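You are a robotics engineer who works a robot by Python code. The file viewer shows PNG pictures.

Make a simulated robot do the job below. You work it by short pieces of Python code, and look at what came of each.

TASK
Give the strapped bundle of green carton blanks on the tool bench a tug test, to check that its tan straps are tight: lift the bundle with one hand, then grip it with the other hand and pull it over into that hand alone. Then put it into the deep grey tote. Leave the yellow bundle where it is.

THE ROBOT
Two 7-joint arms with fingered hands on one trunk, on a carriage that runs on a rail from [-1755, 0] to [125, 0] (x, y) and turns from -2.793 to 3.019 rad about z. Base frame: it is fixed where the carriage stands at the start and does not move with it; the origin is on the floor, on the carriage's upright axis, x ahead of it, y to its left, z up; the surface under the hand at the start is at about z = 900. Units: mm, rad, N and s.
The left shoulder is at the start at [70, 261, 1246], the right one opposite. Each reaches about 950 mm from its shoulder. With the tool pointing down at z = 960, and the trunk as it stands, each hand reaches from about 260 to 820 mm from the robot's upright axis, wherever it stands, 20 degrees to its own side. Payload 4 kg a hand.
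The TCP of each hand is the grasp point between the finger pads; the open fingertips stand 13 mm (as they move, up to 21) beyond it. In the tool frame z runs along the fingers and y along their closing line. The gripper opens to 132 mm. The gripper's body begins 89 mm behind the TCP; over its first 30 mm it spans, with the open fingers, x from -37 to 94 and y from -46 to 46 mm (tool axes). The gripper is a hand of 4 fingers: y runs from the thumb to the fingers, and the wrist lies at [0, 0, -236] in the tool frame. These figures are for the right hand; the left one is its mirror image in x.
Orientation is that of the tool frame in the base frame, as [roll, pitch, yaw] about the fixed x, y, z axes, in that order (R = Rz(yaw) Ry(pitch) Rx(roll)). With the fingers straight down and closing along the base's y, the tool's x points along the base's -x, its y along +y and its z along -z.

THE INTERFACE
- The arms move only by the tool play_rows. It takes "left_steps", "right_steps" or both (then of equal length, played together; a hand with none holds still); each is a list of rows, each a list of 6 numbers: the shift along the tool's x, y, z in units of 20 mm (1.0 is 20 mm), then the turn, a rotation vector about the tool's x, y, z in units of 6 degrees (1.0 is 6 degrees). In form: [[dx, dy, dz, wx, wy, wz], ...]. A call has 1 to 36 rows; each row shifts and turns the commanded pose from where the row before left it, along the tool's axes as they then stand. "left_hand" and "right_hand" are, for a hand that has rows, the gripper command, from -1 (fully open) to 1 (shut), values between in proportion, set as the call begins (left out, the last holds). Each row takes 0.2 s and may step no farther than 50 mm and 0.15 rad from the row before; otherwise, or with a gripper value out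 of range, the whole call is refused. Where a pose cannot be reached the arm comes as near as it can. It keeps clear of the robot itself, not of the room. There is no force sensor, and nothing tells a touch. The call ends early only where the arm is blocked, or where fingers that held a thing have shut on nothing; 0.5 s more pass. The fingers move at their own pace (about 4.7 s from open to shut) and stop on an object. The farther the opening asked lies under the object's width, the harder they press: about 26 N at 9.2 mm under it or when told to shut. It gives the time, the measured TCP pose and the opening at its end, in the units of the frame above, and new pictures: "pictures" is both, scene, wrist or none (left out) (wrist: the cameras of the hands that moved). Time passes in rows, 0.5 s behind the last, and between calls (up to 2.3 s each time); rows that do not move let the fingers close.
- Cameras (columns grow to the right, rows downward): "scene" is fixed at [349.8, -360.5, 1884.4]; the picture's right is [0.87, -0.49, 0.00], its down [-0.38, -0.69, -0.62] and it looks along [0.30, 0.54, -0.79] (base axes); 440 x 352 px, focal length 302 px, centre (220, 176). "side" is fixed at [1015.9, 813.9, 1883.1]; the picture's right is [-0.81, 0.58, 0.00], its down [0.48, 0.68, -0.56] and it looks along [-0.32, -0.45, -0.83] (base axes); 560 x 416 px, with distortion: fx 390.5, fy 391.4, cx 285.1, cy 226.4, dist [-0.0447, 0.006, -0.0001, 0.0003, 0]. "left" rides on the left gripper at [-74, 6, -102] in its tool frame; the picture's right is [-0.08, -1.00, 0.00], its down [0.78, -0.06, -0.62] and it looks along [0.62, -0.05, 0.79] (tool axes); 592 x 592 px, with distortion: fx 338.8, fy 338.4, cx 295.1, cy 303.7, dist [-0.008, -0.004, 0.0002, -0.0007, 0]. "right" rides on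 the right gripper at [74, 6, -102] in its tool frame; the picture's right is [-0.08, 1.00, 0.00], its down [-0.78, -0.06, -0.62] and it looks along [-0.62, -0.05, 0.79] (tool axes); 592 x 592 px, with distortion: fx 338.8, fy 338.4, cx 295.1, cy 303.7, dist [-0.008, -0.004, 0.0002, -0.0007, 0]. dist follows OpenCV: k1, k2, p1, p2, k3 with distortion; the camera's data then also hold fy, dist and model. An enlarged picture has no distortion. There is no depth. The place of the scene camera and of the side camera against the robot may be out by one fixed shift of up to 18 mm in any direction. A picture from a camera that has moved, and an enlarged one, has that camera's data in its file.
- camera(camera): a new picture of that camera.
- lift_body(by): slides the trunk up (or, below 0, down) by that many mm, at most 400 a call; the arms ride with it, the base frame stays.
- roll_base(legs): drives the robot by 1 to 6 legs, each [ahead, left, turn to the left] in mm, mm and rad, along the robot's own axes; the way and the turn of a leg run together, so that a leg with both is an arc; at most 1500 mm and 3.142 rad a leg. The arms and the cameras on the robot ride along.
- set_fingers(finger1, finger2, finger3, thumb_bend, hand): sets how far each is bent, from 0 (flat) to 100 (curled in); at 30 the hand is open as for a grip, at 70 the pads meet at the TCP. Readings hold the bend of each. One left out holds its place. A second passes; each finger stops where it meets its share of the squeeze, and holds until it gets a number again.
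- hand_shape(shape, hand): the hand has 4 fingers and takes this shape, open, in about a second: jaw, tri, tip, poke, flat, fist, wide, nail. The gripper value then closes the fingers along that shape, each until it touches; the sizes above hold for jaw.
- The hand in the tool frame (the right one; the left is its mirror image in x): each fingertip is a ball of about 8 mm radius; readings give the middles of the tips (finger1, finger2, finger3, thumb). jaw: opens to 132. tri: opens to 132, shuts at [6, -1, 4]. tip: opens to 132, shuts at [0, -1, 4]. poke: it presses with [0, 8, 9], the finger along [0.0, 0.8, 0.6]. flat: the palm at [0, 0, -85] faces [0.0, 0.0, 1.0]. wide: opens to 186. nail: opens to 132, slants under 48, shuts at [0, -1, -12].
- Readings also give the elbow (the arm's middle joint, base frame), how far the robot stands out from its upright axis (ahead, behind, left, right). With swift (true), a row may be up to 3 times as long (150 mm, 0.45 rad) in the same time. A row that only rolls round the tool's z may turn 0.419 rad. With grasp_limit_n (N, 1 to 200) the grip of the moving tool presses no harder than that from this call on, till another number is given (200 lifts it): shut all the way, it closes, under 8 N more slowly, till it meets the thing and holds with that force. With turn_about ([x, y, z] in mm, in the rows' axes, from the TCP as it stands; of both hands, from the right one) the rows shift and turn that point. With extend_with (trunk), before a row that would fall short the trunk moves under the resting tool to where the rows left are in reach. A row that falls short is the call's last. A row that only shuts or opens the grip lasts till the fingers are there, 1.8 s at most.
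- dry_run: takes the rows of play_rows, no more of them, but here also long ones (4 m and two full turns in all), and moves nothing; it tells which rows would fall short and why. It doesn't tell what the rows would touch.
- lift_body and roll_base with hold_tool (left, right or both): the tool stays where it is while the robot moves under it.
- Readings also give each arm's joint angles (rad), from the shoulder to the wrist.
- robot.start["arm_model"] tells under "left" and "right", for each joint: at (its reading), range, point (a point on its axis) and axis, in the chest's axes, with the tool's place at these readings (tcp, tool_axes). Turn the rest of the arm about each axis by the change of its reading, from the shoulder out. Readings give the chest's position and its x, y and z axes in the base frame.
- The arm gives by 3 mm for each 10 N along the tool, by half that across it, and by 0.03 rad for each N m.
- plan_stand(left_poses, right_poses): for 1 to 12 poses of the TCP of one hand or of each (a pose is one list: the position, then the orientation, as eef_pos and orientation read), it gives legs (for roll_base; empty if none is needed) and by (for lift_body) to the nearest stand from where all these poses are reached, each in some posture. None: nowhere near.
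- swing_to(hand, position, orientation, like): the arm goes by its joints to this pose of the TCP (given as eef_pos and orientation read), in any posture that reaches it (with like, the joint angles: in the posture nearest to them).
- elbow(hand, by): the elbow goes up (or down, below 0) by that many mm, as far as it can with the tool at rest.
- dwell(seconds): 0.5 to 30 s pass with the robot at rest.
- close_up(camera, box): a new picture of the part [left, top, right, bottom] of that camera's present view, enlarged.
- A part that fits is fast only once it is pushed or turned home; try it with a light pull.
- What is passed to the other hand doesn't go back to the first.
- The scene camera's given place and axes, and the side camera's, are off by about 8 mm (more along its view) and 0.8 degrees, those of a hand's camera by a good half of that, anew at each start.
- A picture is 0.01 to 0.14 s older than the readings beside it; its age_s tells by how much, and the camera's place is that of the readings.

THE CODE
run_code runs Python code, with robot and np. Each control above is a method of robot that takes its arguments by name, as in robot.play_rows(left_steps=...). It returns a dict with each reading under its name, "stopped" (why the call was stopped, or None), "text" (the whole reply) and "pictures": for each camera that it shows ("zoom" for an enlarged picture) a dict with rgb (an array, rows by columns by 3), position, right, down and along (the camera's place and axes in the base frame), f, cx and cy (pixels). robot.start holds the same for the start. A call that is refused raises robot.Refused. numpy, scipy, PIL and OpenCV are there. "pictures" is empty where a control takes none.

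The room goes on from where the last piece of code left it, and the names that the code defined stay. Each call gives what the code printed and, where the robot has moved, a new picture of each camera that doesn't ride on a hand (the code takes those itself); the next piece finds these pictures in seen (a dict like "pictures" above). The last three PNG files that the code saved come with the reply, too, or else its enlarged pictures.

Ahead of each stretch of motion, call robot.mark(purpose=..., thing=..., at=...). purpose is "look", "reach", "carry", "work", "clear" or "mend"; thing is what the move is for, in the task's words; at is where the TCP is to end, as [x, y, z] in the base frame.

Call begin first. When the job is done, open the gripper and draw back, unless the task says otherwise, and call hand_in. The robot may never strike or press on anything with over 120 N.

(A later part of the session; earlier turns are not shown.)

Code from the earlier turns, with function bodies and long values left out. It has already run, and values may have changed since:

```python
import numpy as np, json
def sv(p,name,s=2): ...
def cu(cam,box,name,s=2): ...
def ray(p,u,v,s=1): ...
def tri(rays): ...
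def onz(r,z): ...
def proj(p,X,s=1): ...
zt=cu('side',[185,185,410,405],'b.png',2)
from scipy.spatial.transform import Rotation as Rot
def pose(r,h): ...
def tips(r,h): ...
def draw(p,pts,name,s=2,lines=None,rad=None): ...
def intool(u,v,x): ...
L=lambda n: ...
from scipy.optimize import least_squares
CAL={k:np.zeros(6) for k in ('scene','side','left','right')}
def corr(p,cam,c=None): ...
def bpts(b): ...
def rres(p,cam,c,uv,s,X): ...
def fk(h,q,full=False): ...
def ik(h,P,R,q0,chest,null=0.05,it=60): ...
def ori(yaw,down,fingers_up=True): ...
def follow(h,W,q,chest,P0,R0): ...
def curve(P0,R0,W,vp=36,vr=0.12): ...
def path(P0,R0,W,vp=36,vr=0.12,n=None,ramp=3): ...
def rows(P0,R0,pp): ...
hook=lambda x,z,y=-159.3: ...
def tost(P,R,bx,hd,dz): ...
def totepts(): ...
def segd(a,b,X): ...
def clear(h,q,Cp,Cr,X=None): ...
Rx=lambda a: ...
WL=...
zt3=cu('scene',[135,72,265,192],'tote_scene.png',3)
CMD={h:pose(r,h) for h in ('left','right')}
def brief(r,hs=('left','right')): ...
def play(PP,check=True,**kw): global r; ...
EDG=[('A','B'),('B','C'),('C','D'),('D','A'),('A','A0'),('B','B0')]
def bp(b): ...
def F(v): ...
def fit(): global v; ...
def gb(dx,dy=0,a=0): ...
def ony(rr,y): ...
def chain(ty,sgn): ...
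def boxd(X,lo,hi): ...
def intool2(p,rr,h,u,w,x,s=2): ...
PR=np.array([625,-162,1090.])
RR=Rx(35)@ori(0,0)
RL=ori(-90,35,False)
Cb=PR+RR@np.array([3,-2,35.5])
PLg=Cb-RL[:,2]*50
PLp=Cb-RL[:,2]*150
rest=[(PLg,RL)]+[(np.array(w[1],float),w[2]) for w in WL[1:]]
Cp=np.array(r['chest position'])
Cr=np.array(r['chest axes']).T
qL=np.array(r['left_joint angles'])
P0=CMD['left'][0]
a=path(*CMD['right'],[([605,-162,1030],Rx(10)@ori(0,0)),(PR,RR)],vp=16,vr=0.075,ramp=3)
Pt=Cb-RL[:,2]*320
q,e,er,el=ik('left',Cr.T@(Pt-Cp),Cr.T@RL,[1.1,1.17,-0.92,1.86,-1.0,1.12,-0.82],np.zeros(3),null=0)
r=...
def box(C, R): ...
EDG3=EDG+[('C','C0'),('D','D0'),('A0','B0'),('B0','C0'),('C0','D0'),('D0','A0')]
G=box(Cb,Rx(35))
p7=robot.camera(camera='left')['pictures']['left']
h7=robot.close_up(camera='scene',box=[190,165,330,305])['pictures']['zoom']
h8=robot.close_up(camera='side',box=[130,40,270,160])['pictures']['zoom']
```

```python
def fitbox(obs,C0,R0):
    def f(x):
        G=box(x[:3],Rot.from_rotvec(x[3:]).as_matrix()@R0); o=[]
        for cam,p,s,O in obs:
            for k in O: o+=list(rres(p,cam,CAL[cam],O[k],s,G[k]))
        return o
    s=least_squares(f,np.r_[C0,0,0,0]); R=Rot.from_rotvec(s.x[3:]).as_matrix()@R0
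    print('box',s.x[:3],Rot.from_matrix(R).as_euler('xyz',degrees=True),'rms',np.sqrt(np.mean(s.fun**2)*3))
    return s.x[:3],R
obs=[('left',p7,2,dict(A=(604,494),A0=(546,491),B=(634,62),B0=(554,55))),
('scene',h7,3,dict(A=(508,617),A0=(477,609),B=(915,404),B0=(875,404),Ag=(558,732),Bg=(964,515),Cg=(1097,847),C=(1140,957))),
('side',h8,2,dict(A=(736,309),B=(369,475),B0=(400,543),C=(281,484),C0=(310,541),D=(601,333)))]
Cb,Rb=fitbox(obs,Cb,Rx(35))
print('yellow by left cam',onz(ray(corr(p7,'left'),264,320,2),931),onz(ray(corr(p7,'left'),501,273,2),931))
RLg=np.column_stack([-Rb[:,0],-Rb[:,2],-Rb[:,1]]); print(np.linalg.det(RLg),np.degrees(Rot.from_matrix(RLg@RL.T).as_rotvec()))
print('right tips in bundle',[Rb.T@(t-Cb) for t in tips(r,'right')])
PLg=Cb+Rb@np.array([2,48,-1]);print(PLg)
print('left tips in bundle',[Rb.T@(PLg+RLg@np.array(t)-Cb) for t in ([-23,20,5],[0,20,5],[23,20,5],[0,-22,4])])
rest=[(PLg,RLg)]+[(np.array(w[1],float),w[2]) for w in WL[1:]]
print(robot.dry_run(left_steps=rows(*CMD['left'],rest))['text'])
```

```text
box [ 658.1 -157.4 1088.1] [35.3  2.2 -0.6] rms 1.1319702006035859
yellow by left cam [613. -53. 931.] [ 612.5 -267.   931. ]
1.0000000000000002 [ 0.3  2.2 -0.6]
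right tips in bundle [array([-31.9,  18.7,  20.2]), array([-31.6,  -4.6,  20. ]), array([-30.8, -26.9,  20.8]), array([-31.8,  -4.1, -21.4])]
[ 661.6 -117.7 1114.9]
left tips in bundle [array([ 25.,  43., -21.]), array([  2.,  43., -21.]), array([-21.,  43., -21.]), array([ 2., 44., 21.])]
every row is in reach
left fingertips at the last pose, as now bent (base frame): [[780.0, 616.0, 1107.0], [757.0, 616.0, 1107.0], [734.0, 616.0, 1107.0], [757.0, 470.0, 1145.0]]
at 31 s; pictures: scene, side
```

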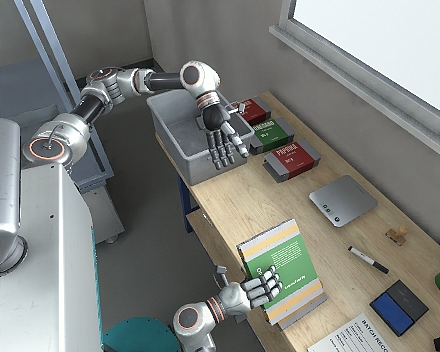

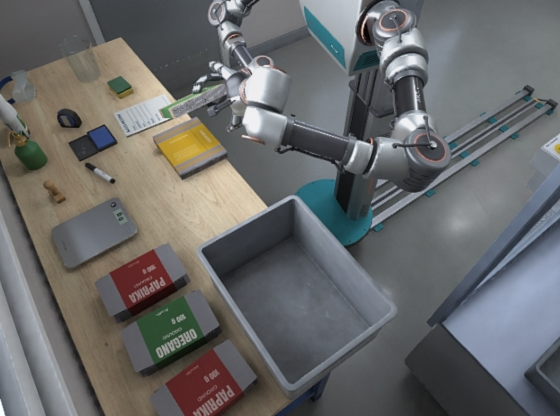

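```python
PLg=Cb+Rb@np.array([1.5,46,-1])
robot.mark(purpose='reach',thing='strapped bundle of green carton blanks',at=[float(x) for x in PLg])
a=path(*CMD['left'],[(PLg-RLg[:,2]*100,RLg),(PLg,RLg)],vp=28,ramp=4)
play({'left':a},left_hand=0.1,pictures='wrist');brief(r,['right'])
p8=r['pictures']['left'];G=box(Cb,Rb)
print('left tips in bundle',[Rb.T@(t-Cb) for t in tips(r,'left')])
print('right tips in bundle',[Rb.T@(t-Cb) for t in tips(r,'right')])
draw(corr(p8,'left'),tips(r,'right')+tips(r,'left'),'a.png',2,lines=[(G[a],G[b]) for a,b in EDG3],rad=8)
h7=robot.close_up(camera='scene',box=[190,175,330,315])['pictures']['zoom']
draw(corr(h7,'scene'),tips(r,'right')+tips(r,'left'),'b.png',3,lines=[(G[a],G[b]) for a,b in EDG3],rad=8)
```

```text
t 34.5 stopped None chest [119.9, 0.2, 1347.3]
left [ 660.5 -119.2 1112.8] err [-0.5  0.1 -1. ] rot err [-0.   0.1  0. ] w 58.7 bend [52.0, 52.0, 52.0, 52.0] 
   q [1.087, 0.658, -1.243, 1.677, -1.412, 0.796, -0.62] elbow [558.3, 384.5, 1210.1] 
   tips tool [[-22.7, 37.1, 5.0], [-0.5, 37.4, 5.2], [22.8, 38.0, 5.0], [0.6, -38.1, 5.1]] 
   tips [[682.0, -102.1, 1078.7], [659.8, -101.9, 1079.3], [636.5, -101.1, 1079.8], [660.8, -145.4, 1141.0]]
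t 34.5 stopped None chest [119.9, 0.2, 1347.3]
right [ 622.4 -160.9 1088.2] err [-2.6  1.1 -1.8] rot err [-0.   0.1  0.1] w 25.4 bend [63.0, 63.0, 63.0, 61.0] 
   q [0.831, 0.567, -1.822, 2.053, -0.901, -1.468, 2.396] elbow [332.9, -487.2, 1117.8] 
   tips tool [[22.4, 19.0, 4.9], [-0.9, 18.6, 4.5], [-23.2, 19.3, 4.6], [-0.1, -22.7, 3.3]] 
   tips [[627.3, -153.4, 1116.6], [626.9, -172.3, 1102.9], [627.0, -191.0, 1090.7], [625.7, -148.0, 1069.5]]
left tips in bundle [array([ 23.6,  40.5, -39. ]), array([  1.4,  40.3, -39.3]), array([-21.9,  40.5, -39.8]), array([ 0.5, 40.4, 36.2])]
right tips in bundle [array([-31.9,  18.8,  20.2]), array([-31.6,  -4.5,  19.9]), array([-30.8, -26.8,  20.7]), array([-31.8,  -4. , -21.4])]
at 34 s; pictures: scene, side, a.png, b.png
```

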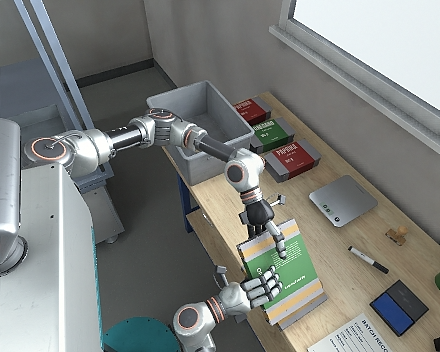

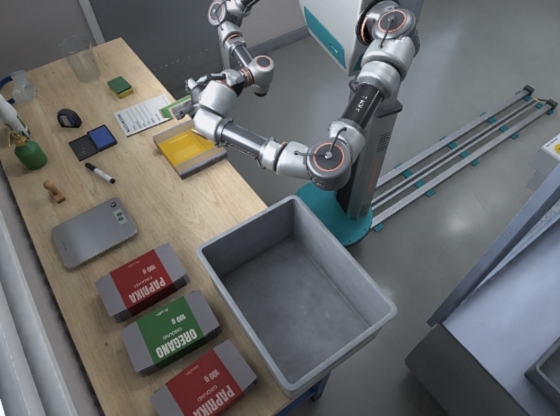

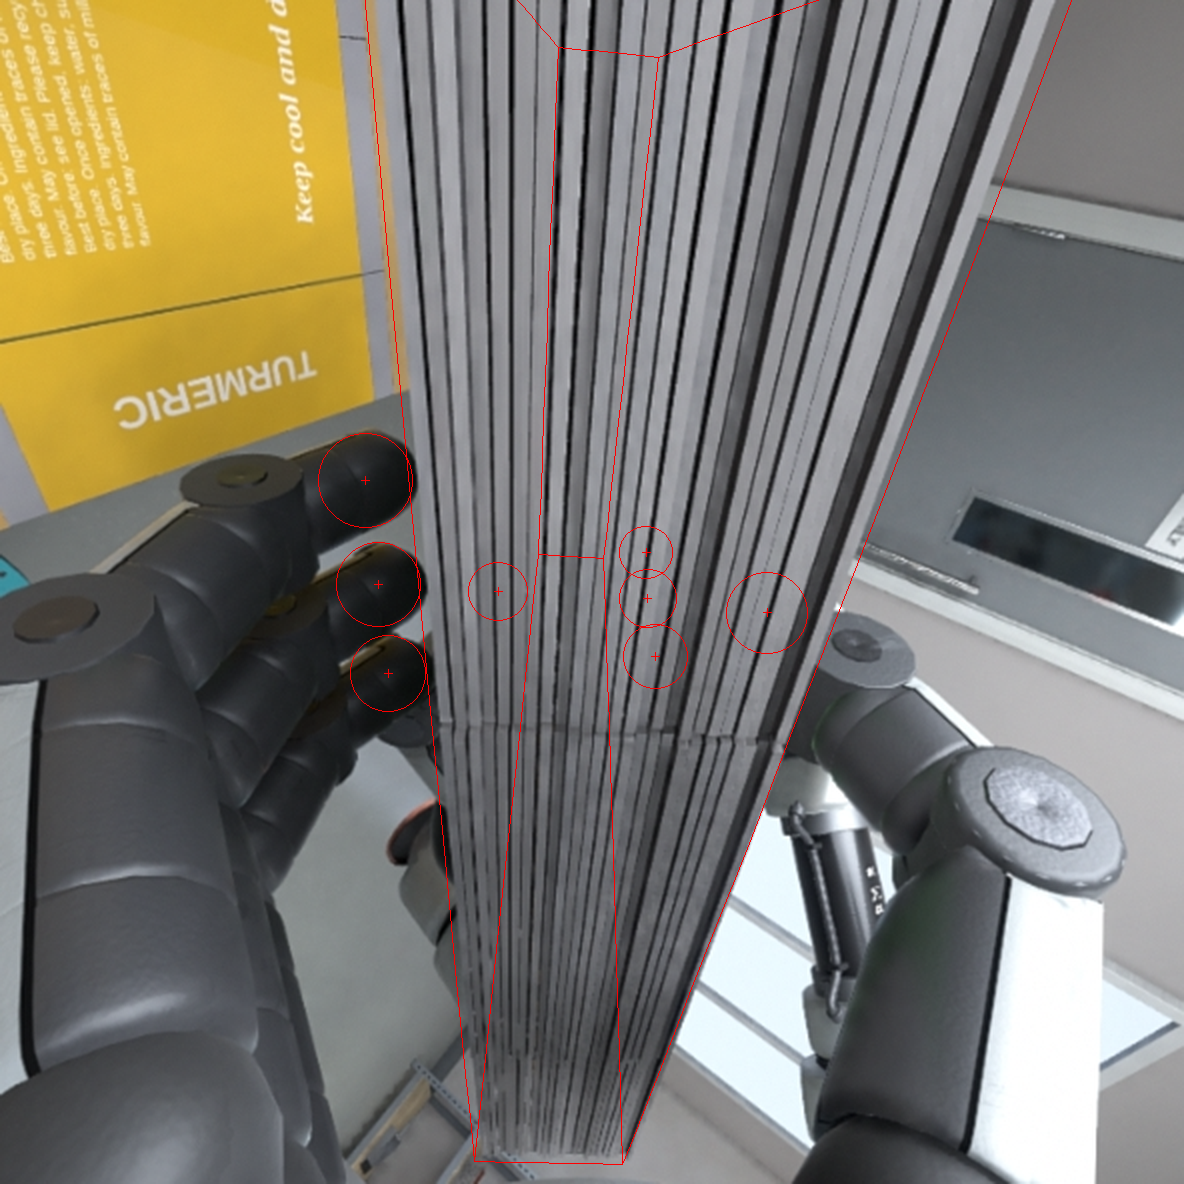

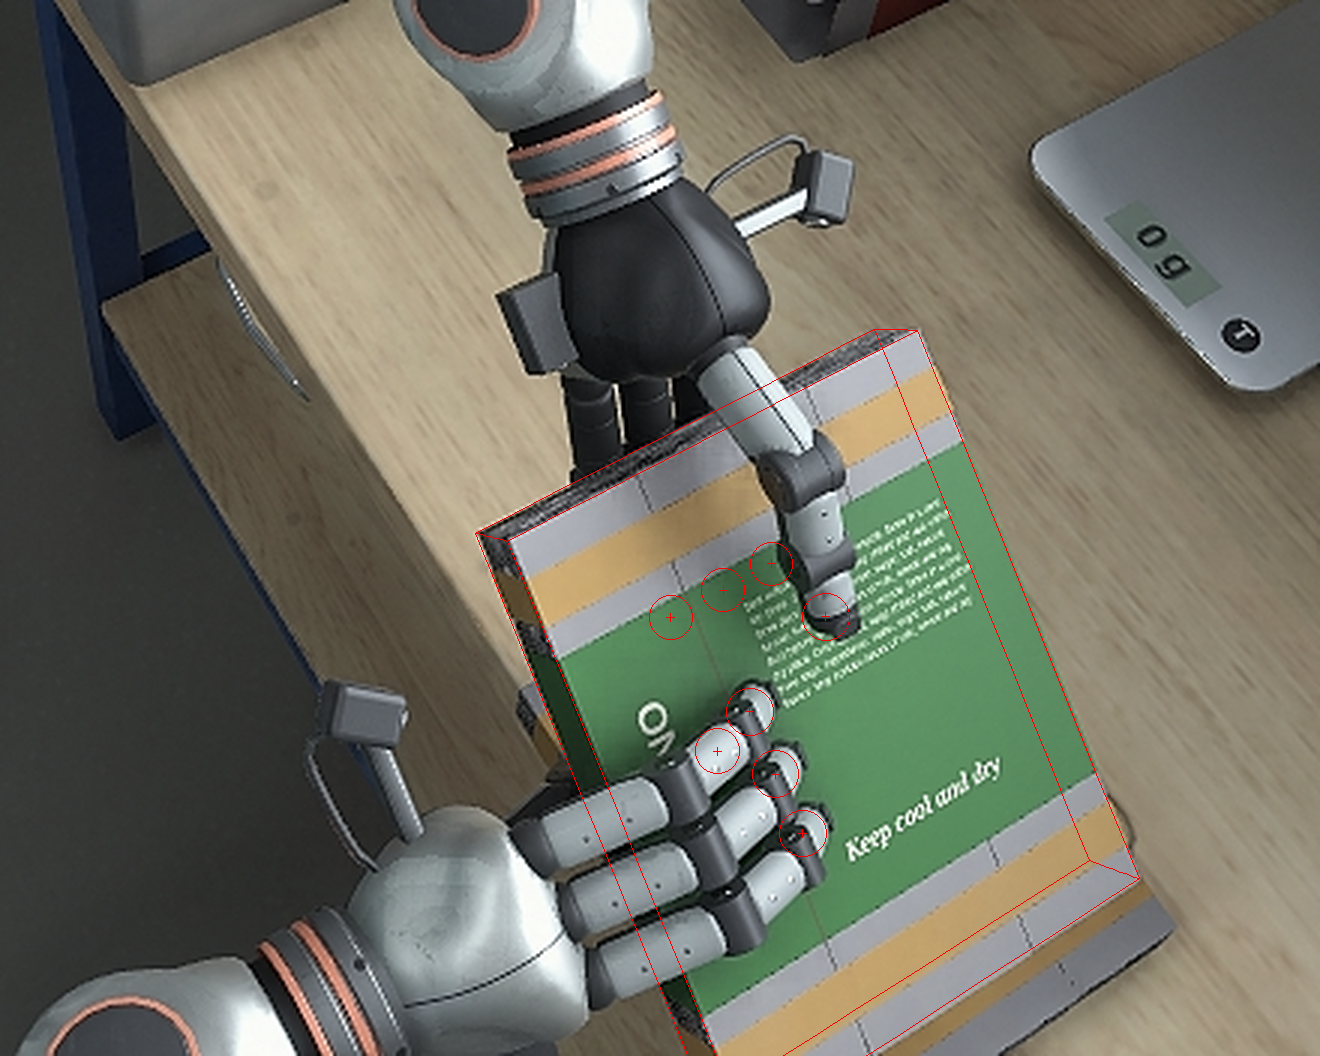

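```python
P1=CMD['left'][0]+Rb[:,2]*1.0
play({'left':[(P1,RLg)]*6},left_hand=1);brief(r,['right'])
if 22<r['left_grip_width']<30:
    P2=P1-RLg[:,2]*6
    robot.mark(purpose='work',thing='strapped bundle of green carton blanks',at=[float(x) for x in P1-RLg[:,2]*170])
    play({'left':path(P1,RLg,[(P2,RLg)],n=3,ramp=1)},pictures='wrist');brief(r,['right'])
G=box(Cb,Rb)
h7=robot.close_up(camera='scene',box=[190,175,330,315])['pictures']['zoom']
draw(corr(h7,'scene'),tips(r,'right')+tips(r,'left'),'b.png',3,lines=[(G[a],G[b]) for a,b in EDG3],rad=8)
```

```text
t 37.9 stopped None chest [120.0, 0.0, 1347.3]
left [ 660.8 -120.8 1114. ] err [-0.2 -0.9 -0.6] rot err [ 0.1  0.1 -0.1] w 25.8 bend [63.0, 63.0, 63.0, 62.0] 
   q [1.091, 0.656, -1.244, 1.679, -1.415, 0.798, -0.614] elbow [558.8, 386.1, 1210.6] 
   tips tool [[-23.4, 19.7, 4.8], [-0.9, 19.8, 4.4], [23.4, 20.5, 4.9], [0.5, -22.7, 2.6]] 
   tips [[683.5, -113.6, 1094.2], [661.0, -112.9, 1095.3], [636.7, -112.6, 1095.4], [660.8, -136.1, 1131.0]]
t 37.9 stopped None chest [120.0, 0.0, 1347.3]
right [ 622.5 -161.  1088.5] err [-2.5  1.  -1.5] rot err [-0. -0. -0.] w 25.5 bend [64.0, 63.0, 63.0, 61.0] 
   q [0.831, 0.565, -1.822, 2.053, -0.901, -1.468, 2.396] elbow [332.9, -487.2, 1117.8] 
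   tips tool [[22.4, 19.0, 4.9], [-0.9, 18.6, 4.5], [-23.2, 19.3, 4.6], [-0.1, -22.7, 3.3]] 
   tips [[627.4, -153.5, 1116.9], [627.0, -172.4, 1103.2], [627.1, -191.1, 1091.0], [625.8, -148.1, 1069.8]]
t 38.7 stopped None chest [120.0, 0.0, 1347.3]
left [ 660.1 -117.9 1116.4] err [-1.1 -2.9 -1.7] rot err [0.1 0.1 0. ] w 25.7 bend [63.0, 63.0, 63.0, 62.0] 
   q [1.093, 0.667, -1.243, 1.688, -1.414, 0.801, -0.611] elbow [558.4, 386.8, 1210.4] 
   tips tool [[-23.4, 19.7, 4.8], [-0.9, 19.8, 4.4], [23.4, 20.5, 4.9], [0.5, -22.7, 2.6]] 
   tips [[682.8, -110.6, 1096.6], [660.3, -110.0, 1097.7], [636.0, -109.8, 1097.8], [660.1, -133.2, 1133.4]]
t 38.7 stopped None chest [120.0, 0.0, 1347.3]
right [ 623.9 -160.6 1090.2] err [-1.1  1.4  0.2] rot err [ 0.2 -0.2  0.4] w 26.0 bend [64.0, 63.0, 63.0, 61.0] 
   q [0.833, 0.564, -1.82, 2.053, -0.902, -1.466, 2.396] elbow [333.1, -486.0, 1118.3] 
   tips tool [[22.4, 19.0, 4.9], [-0.9, 18.6, 4.5], [-23.2, 19.3, 4.6], [-0.1, -22.7, 3.3]] 
   tips [[628.6, -153.2, 1118.7], [628.4, -172.0, 1104.9], [628.7, -190.6, 1092.6], [627.2, -147.6, 1071.6]]
at 39 s; pictures: scene, side, b.png
```

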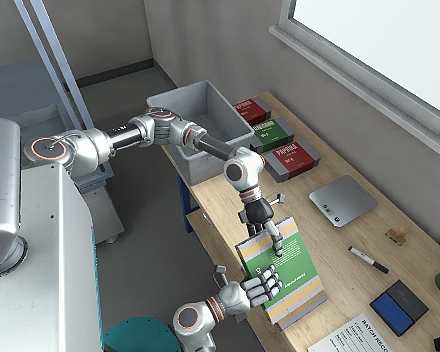

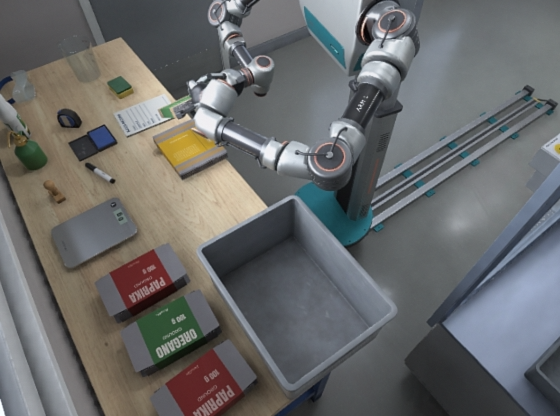

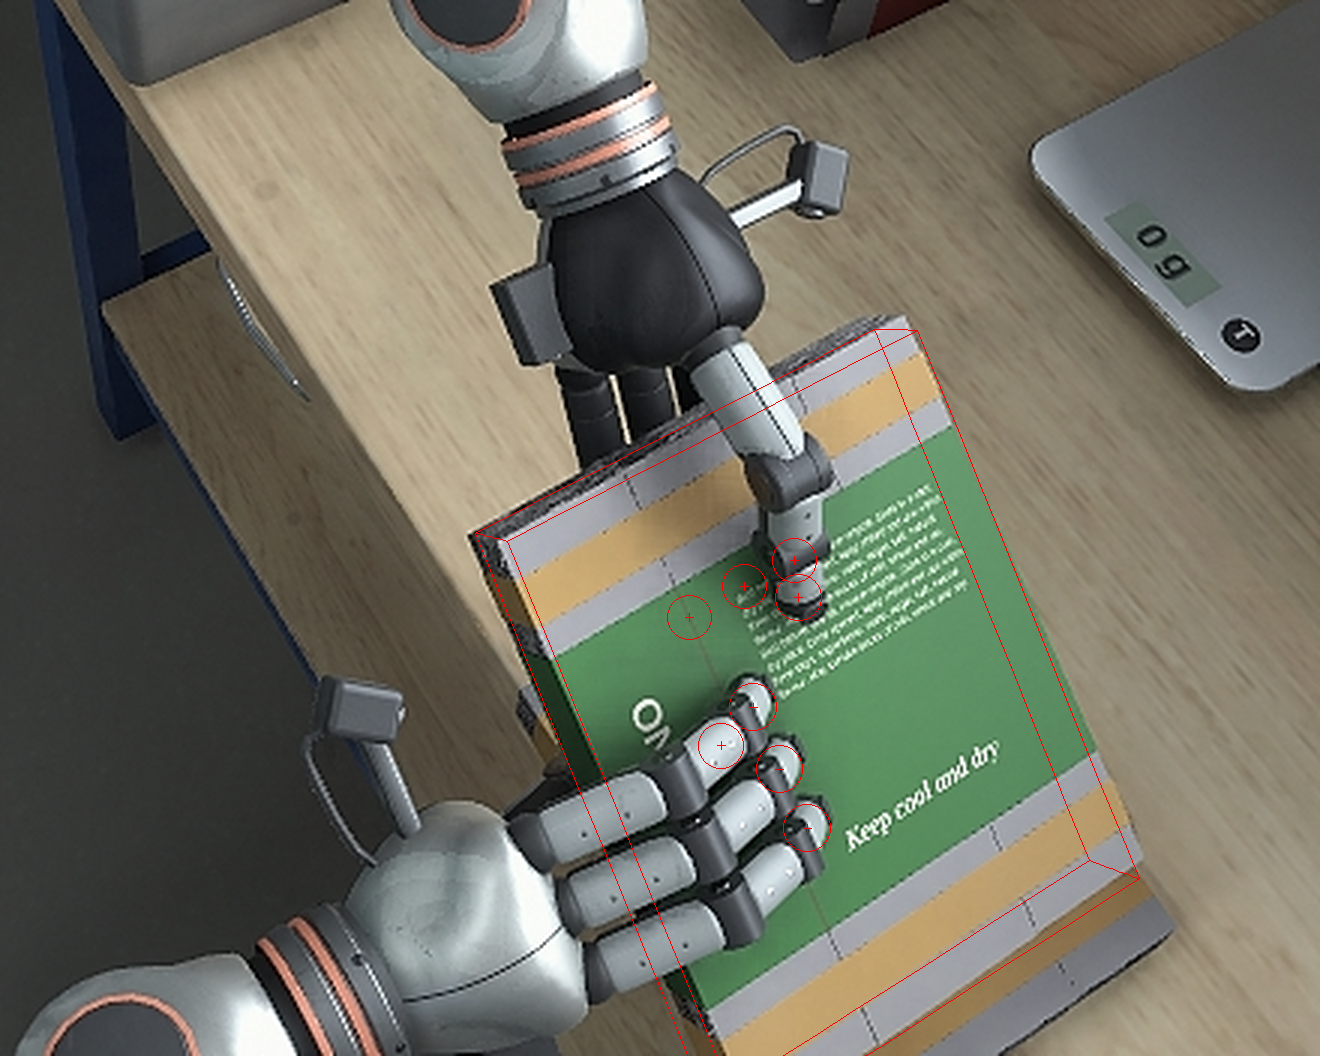

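```python
P2=CMD['left'][0]
d=np.cumsum([1,2,4,8,13,18,22,24,24,20,14,8,3.])
aL=[(P2-RLg[:,2]*x+np.array([12,0,0])*(x/d[-1])**2,RLg) for x in d]
PRc,RRc=CMD['right']
aR=[(PRc,RRc)]*4+path(PRc,RRc,[(PRc+[-70,-15,-10.5],RRc)],n=len(d)-4,ramp=3)
play({'left':aL,'right':aR},right_hand=-0.4,pictures='wrist')
Pn,Rn=pose(r,'left')
def held(P,R): 
    Rb_=np.column_stack([-R[:,0],-R[:,2],-R[:,1]]); return P+R@np.array([1,-1,45.5]),Rb_
G=box(*held(Pn,Rn))
h7=robot.close_up(camera='scene',box=[170,120,330,300])['pictures']['zoom']
draw(corr(h7,'scene'),tips(r,'right')+tips(r,'left'),'b.png',3,lines=[(G[a],G[b]) for a,b in EDG3],rad=8)
h8=robot.close_up(camera='side',box=[140,40,290,170])['pictures']['zoom']
draw(corr(h8,'side'),tips(r,'right')+tips(r,'left'),'c.png',2,lines=[(G[a],G[b]) for a,b in EDG3],rad=8)
```

```text
t 42.3 stopped None chest [120.0, 0.2, 1347.1]
left [ 677.1   17.8 1211.4] err [-1.1  1.4  0.4] rot err [ 0.2  0.1 -0.2] w 26.1 bend [63.0, 63.0, 63.0, 62.0] 
   q [1.147, 0.97, -1.094, 1.787, -1.143, 1.002, -0.756] elbow [516.5, 482.8, 1260.6] 
   tips tool [[-23.4, 19.7, 4.8], [-0.9, 19.8, 4.4], [23.4, 20.5, 4.9], [0.5, -22.7, 2.6]] 
   tips [[699.8, 25.0, 1191.6], [677.3, 25.7, 1192.7], [653.0, 26.1, 1192.8], [677.1, 2.5, 1228.4]]
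right [ 555.  -176.5 1078.3] err [ 0.   0.5 -1.2] rot err [ 0.2 -0.3 -0. ] w 92.6 bend [42.0, 42.0, 42.0, 42.0] 
   q [0.747, 0.644, -1.906, 2.161, -1.049, -1.557, 2.389] elbow [298.4, -506.1, 1107.2] 
   tips tool [[23.2, 53.9, 6.1], [0.7, 53.8, 5.9], [-22.5, 54.0, 6.6], [0.7, -56.0, 4.2]] 
   tips [[560.8, -188.6, 1135.7], [560.7, -206.9, 1122.7], [561.4, -226.0, 1109.5], [559.4, -143.7, 1033.0]]
at 42 s; pictures: scene, side, b.png, c.png
```

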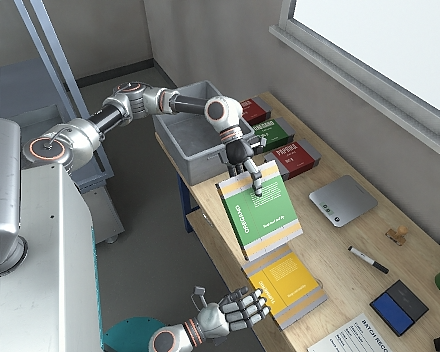

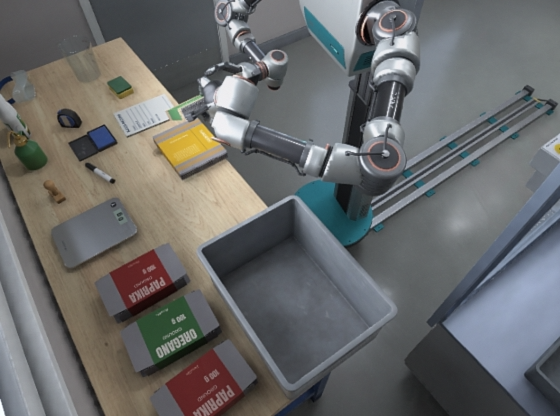

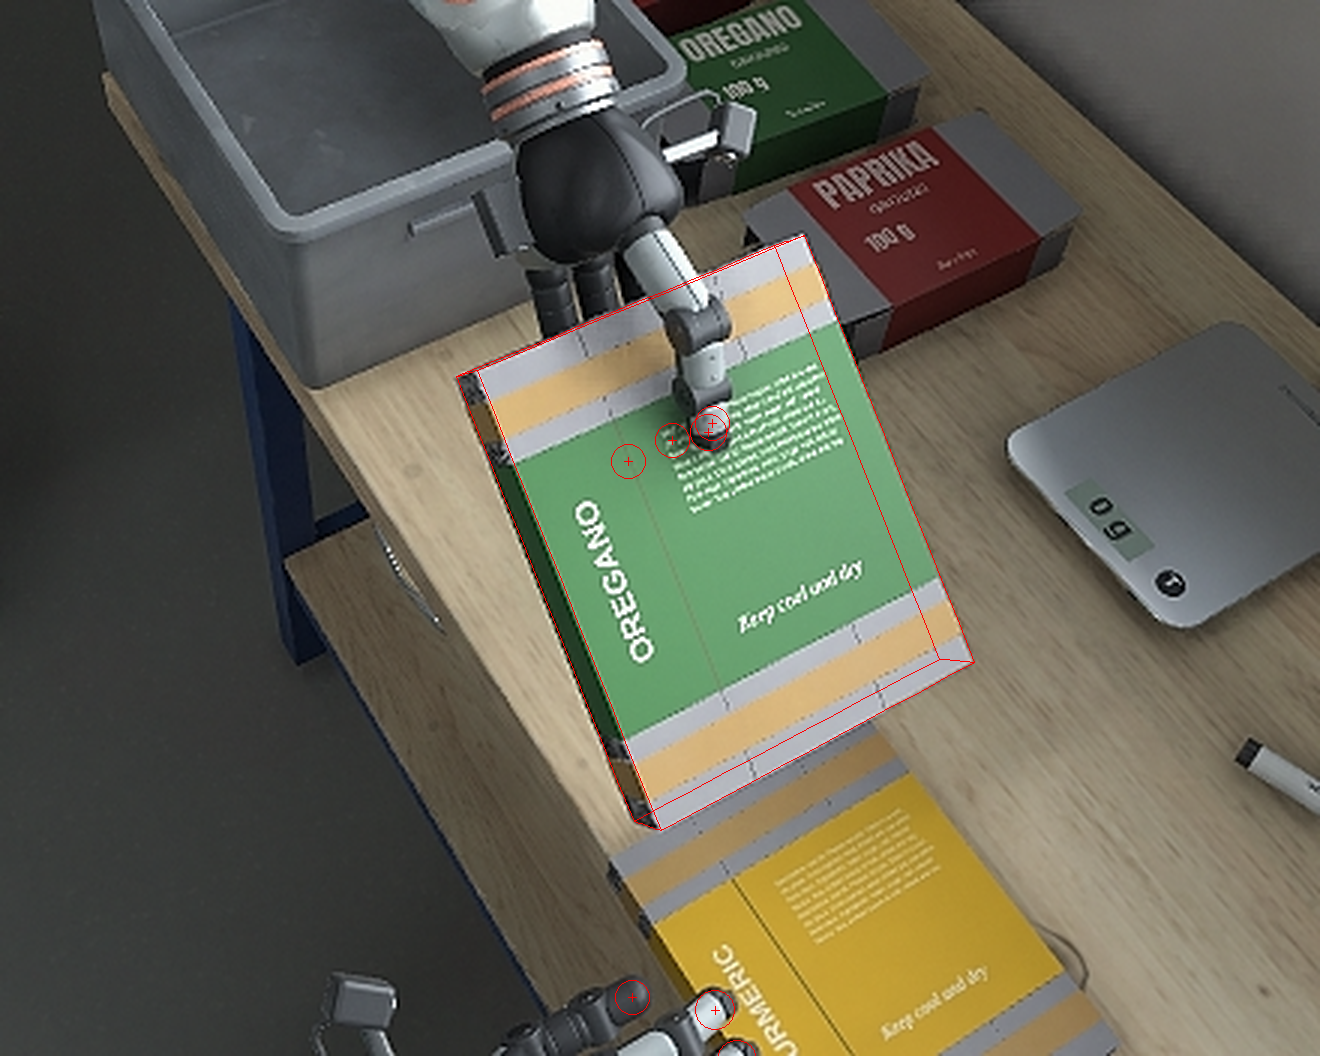

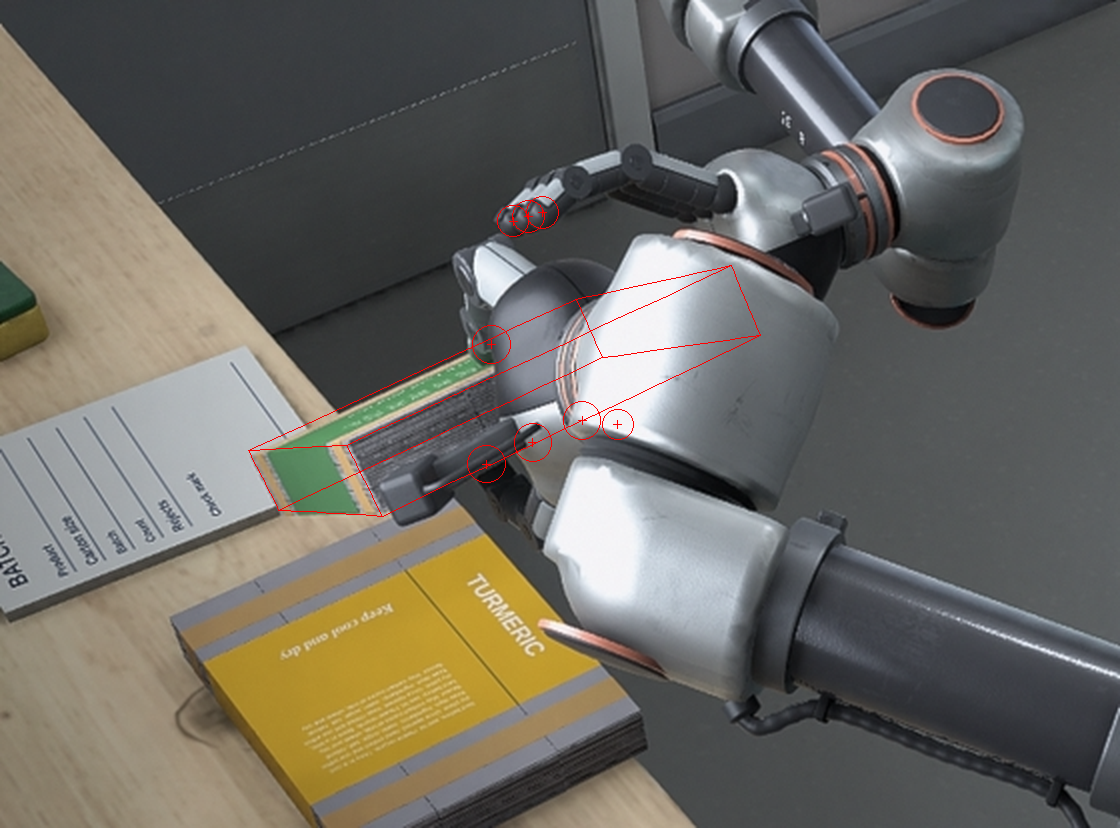

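```python
cs=corr(zt,'side');cc=corr(zt3,'scene')
print('floor marks',tri([ray(cs,670,485,2),ray(cc,482,604,3)]),tri([ray(cs,578,456,2),ray(cc,606,650,3)]))
def totelines(cx,cy,w,l,a,zr=1082.4,zf=906):
    T=bpts([cx,cy,zr,w,l,zr-zf,a]);O=bpts([cx,cy,zr,w+24,l+24,0,a])
    return [(T[a],T[b]) for a,b in EDG3]+[(O[a],O[b]) for a,b in EDG[:4]]
TLs=totelines(761.6,516.3,274.3,373.3,-1.0)
draw(cs,[],'a.png',2,lines=TLs);draw(cc,[],'b.png',3,lines=TLs)
```

```text
floor marks (array([697. , 587.6, 907.1]), [0.3, 0.3]) (array([737.2, 531. , 904. ]), [1.4, 1.4])
at 42 s; pictures: a.png, b.png
```

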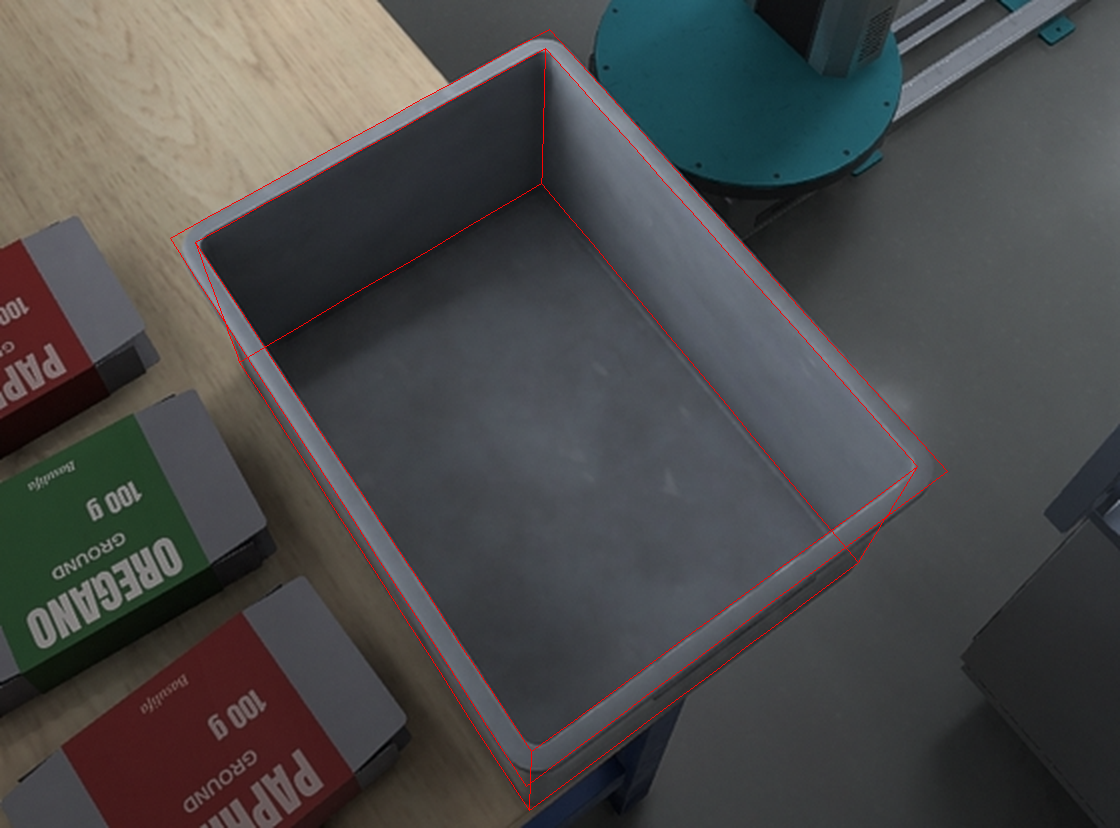

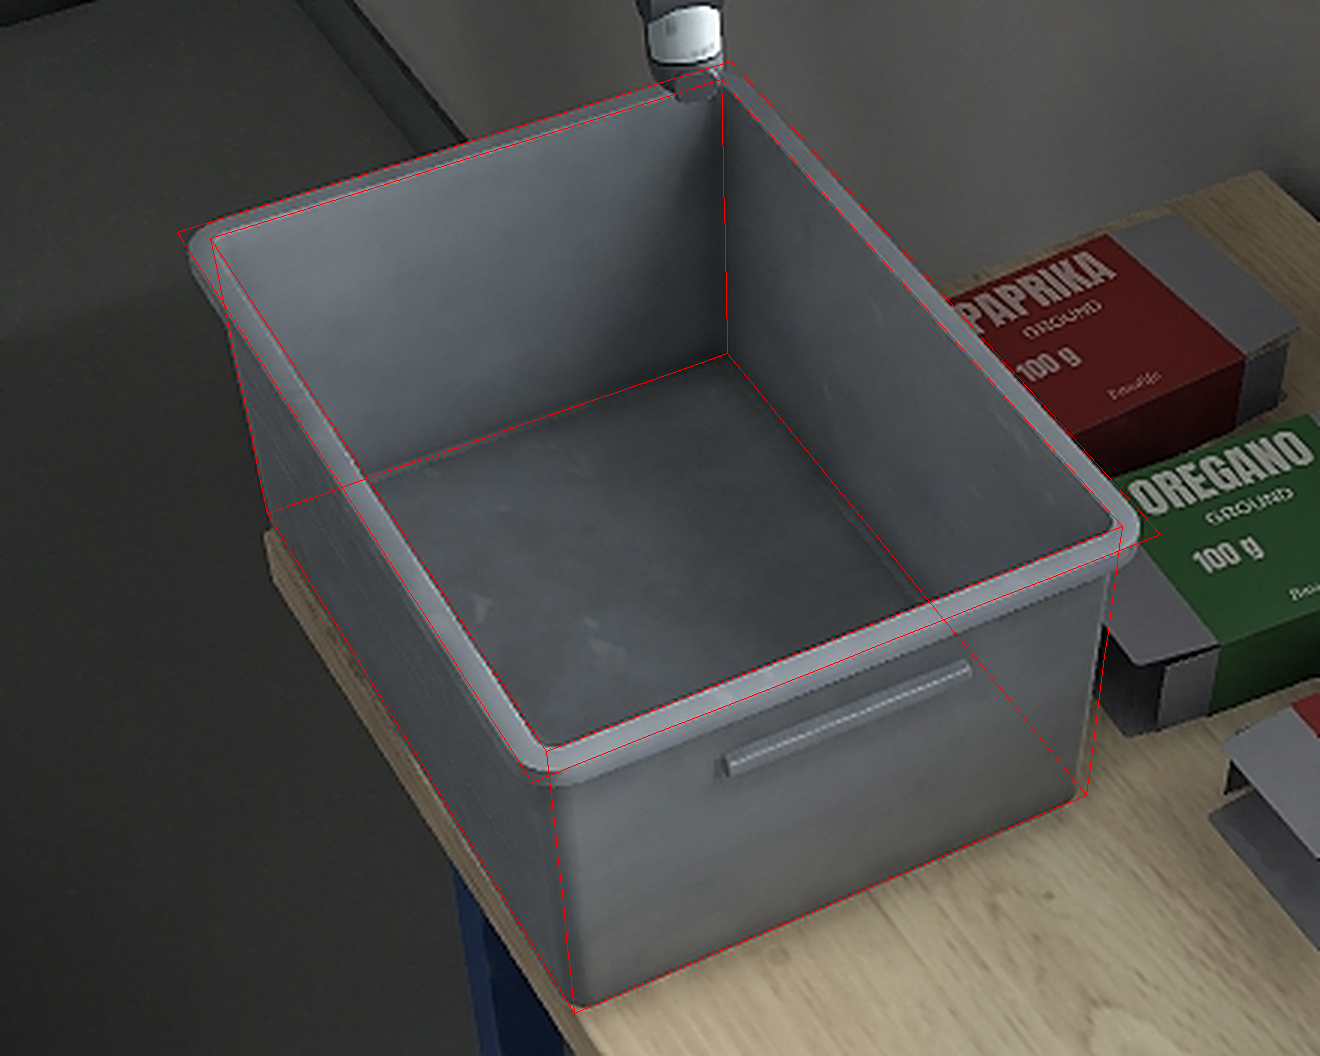

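```python
TC=np.array([761.6,516.3]);TW,TLn,TZ=274,373,1082.4;TP=totepts()
oL=lambda th:ori(-91,th,False)
W=[([722,240,1262],oL(43)),([752,425,1256],oL(49)),([758,470,1190],oL(50)),([758,460,1082],oL(50))]
a=path(*CMD['left'],W,vp=30,ramp=4)
def bclear(P,R):
    C,Rb_=held(P,R); X=np.abs((TP-C)@Rb_)-[87.9,107.7,14.6]; return np.linalg.norm(np.maximum(X,0),axis=1).min()
print(len(a),[int(bclear(*x)) for x in a])
Cp=np.array(r['chest position']);Cr=np.array(r['chest axes']).T;q=np.array(r['left_joint angles']);cl=[]
for P,R in a:
    q,e,er,el=ik('left',Cr.T@(P-Cp),Cr.T@R,q,np.zeros(3),it=16);cl.append((min(clear('left',q,Cp,Cr)[0].values()),int((Cr@el+Cp)[1])))
print(cl)
t=robot.dry_run(left_steps=rows(*CMD['left'],a+[(np.array([758,453,1031.]),oL(50)),(np.array([759,505,975.]),oL(63)),(np.array([759,540,938.]),oL(72)),(np.array([759,540,1150.]),oL(72))]))['text'];print(t)
if 'short' not in t and min(bclear(*x) for x in a)>15 and min(c[0] for c in cl)>30:
    robot.mark(purpose='carry',thing='strapped bundle of green carton blanks',at=[758,453,1032])
    play({'left':a},pictures='wrist')
    print(clear('left',r['left_joint angles'],np.array(r['chest position']),Cr))
    p9=r['pictures']['left'];G=box(*held(*pose(r,'left')));LN=[(G[a],G[b]) for a,b in EDG3]+TLs
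    draw(corr(p9,'left'),tips(r,'left'),'a.png',2,lines=LN,rad=8)
    h7=robot.close_up(camera='scene',box=[135,50,275,190])['pictures']['zoom']
    draw(corr(h7,'scene'),tips(r,'left'),'b.png',3,lines=LN,rad=8)
    h8=robot.close_up(camera='side',box=[185,185,410,405])['pictures']['zoom']
    draw(corr(h8,'side'),tips(r,'left'),'c.png',2,lines=LN,rad=8)
```

```text
25 [283, 277, 268, 256, 244, 234, 221, 206, 188, 169, 148, 125, 102, 78, 58, 50, 44, 37, 28, 28, 27, 25, 21, 20, 19]
[(127, 483), (131, 488), (137, 497), (147, 507), (156, 518), (166, 528), (174, 536), (182, 543), (189, 549), (194, 554), (197, 558), (200, 561), (205, 563), (208, 563), (210, 562), (212, 561), (211, 559), (203, 559), (182, 559), (155, 560), (127, 560), (104, 560), (89, 559), (80, 558), (77, 558)]
every row is in reach
left fingertips at the last pose, as now bent (base frame): [[782.0, 557.0, 1139.0], [759.0, 557.0, 1139.0], [736.0, 558.0, 1139.0], [759.0, 518.0, 1154.0]]
t 47.6 stopped None chest [121.3, 0.2, 1345.8]
left [ 756.8  460.6 1081.8] err [-1.2  0.6 -0.2] rot err [-0.2  0.1 -0. ] w 23.8 bend [63.0, 63.0, 63.0, 63.0] 
   q [0.979, 1.267, -1.084, 0.869, -0.97, 1.593, -1.869] elbow [432.8, 556.8, 1280.7] 
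   tips tool [[-23.4, 19.7, 4.8], [-0.9, 19.8, 4.4], [23.4, 20.5, 4.9], [0.6, -22.2, 4.0]] 
   tips [[780.4, 472.1, 1065.4], [757.9, 472.9, 1065.7], [733.6, 473.5, 1064.8], [755.9, 441.1, 1093.1]]
({'wrist': 91, 'fore': 103, 'elbow': 131, 'neck': 134, 'body': 103, 'cam': 75}, array([-0.3,  0.7, -0.6]))
at 48 s; pictures: scene, side, a.png, b.png, c.png
```

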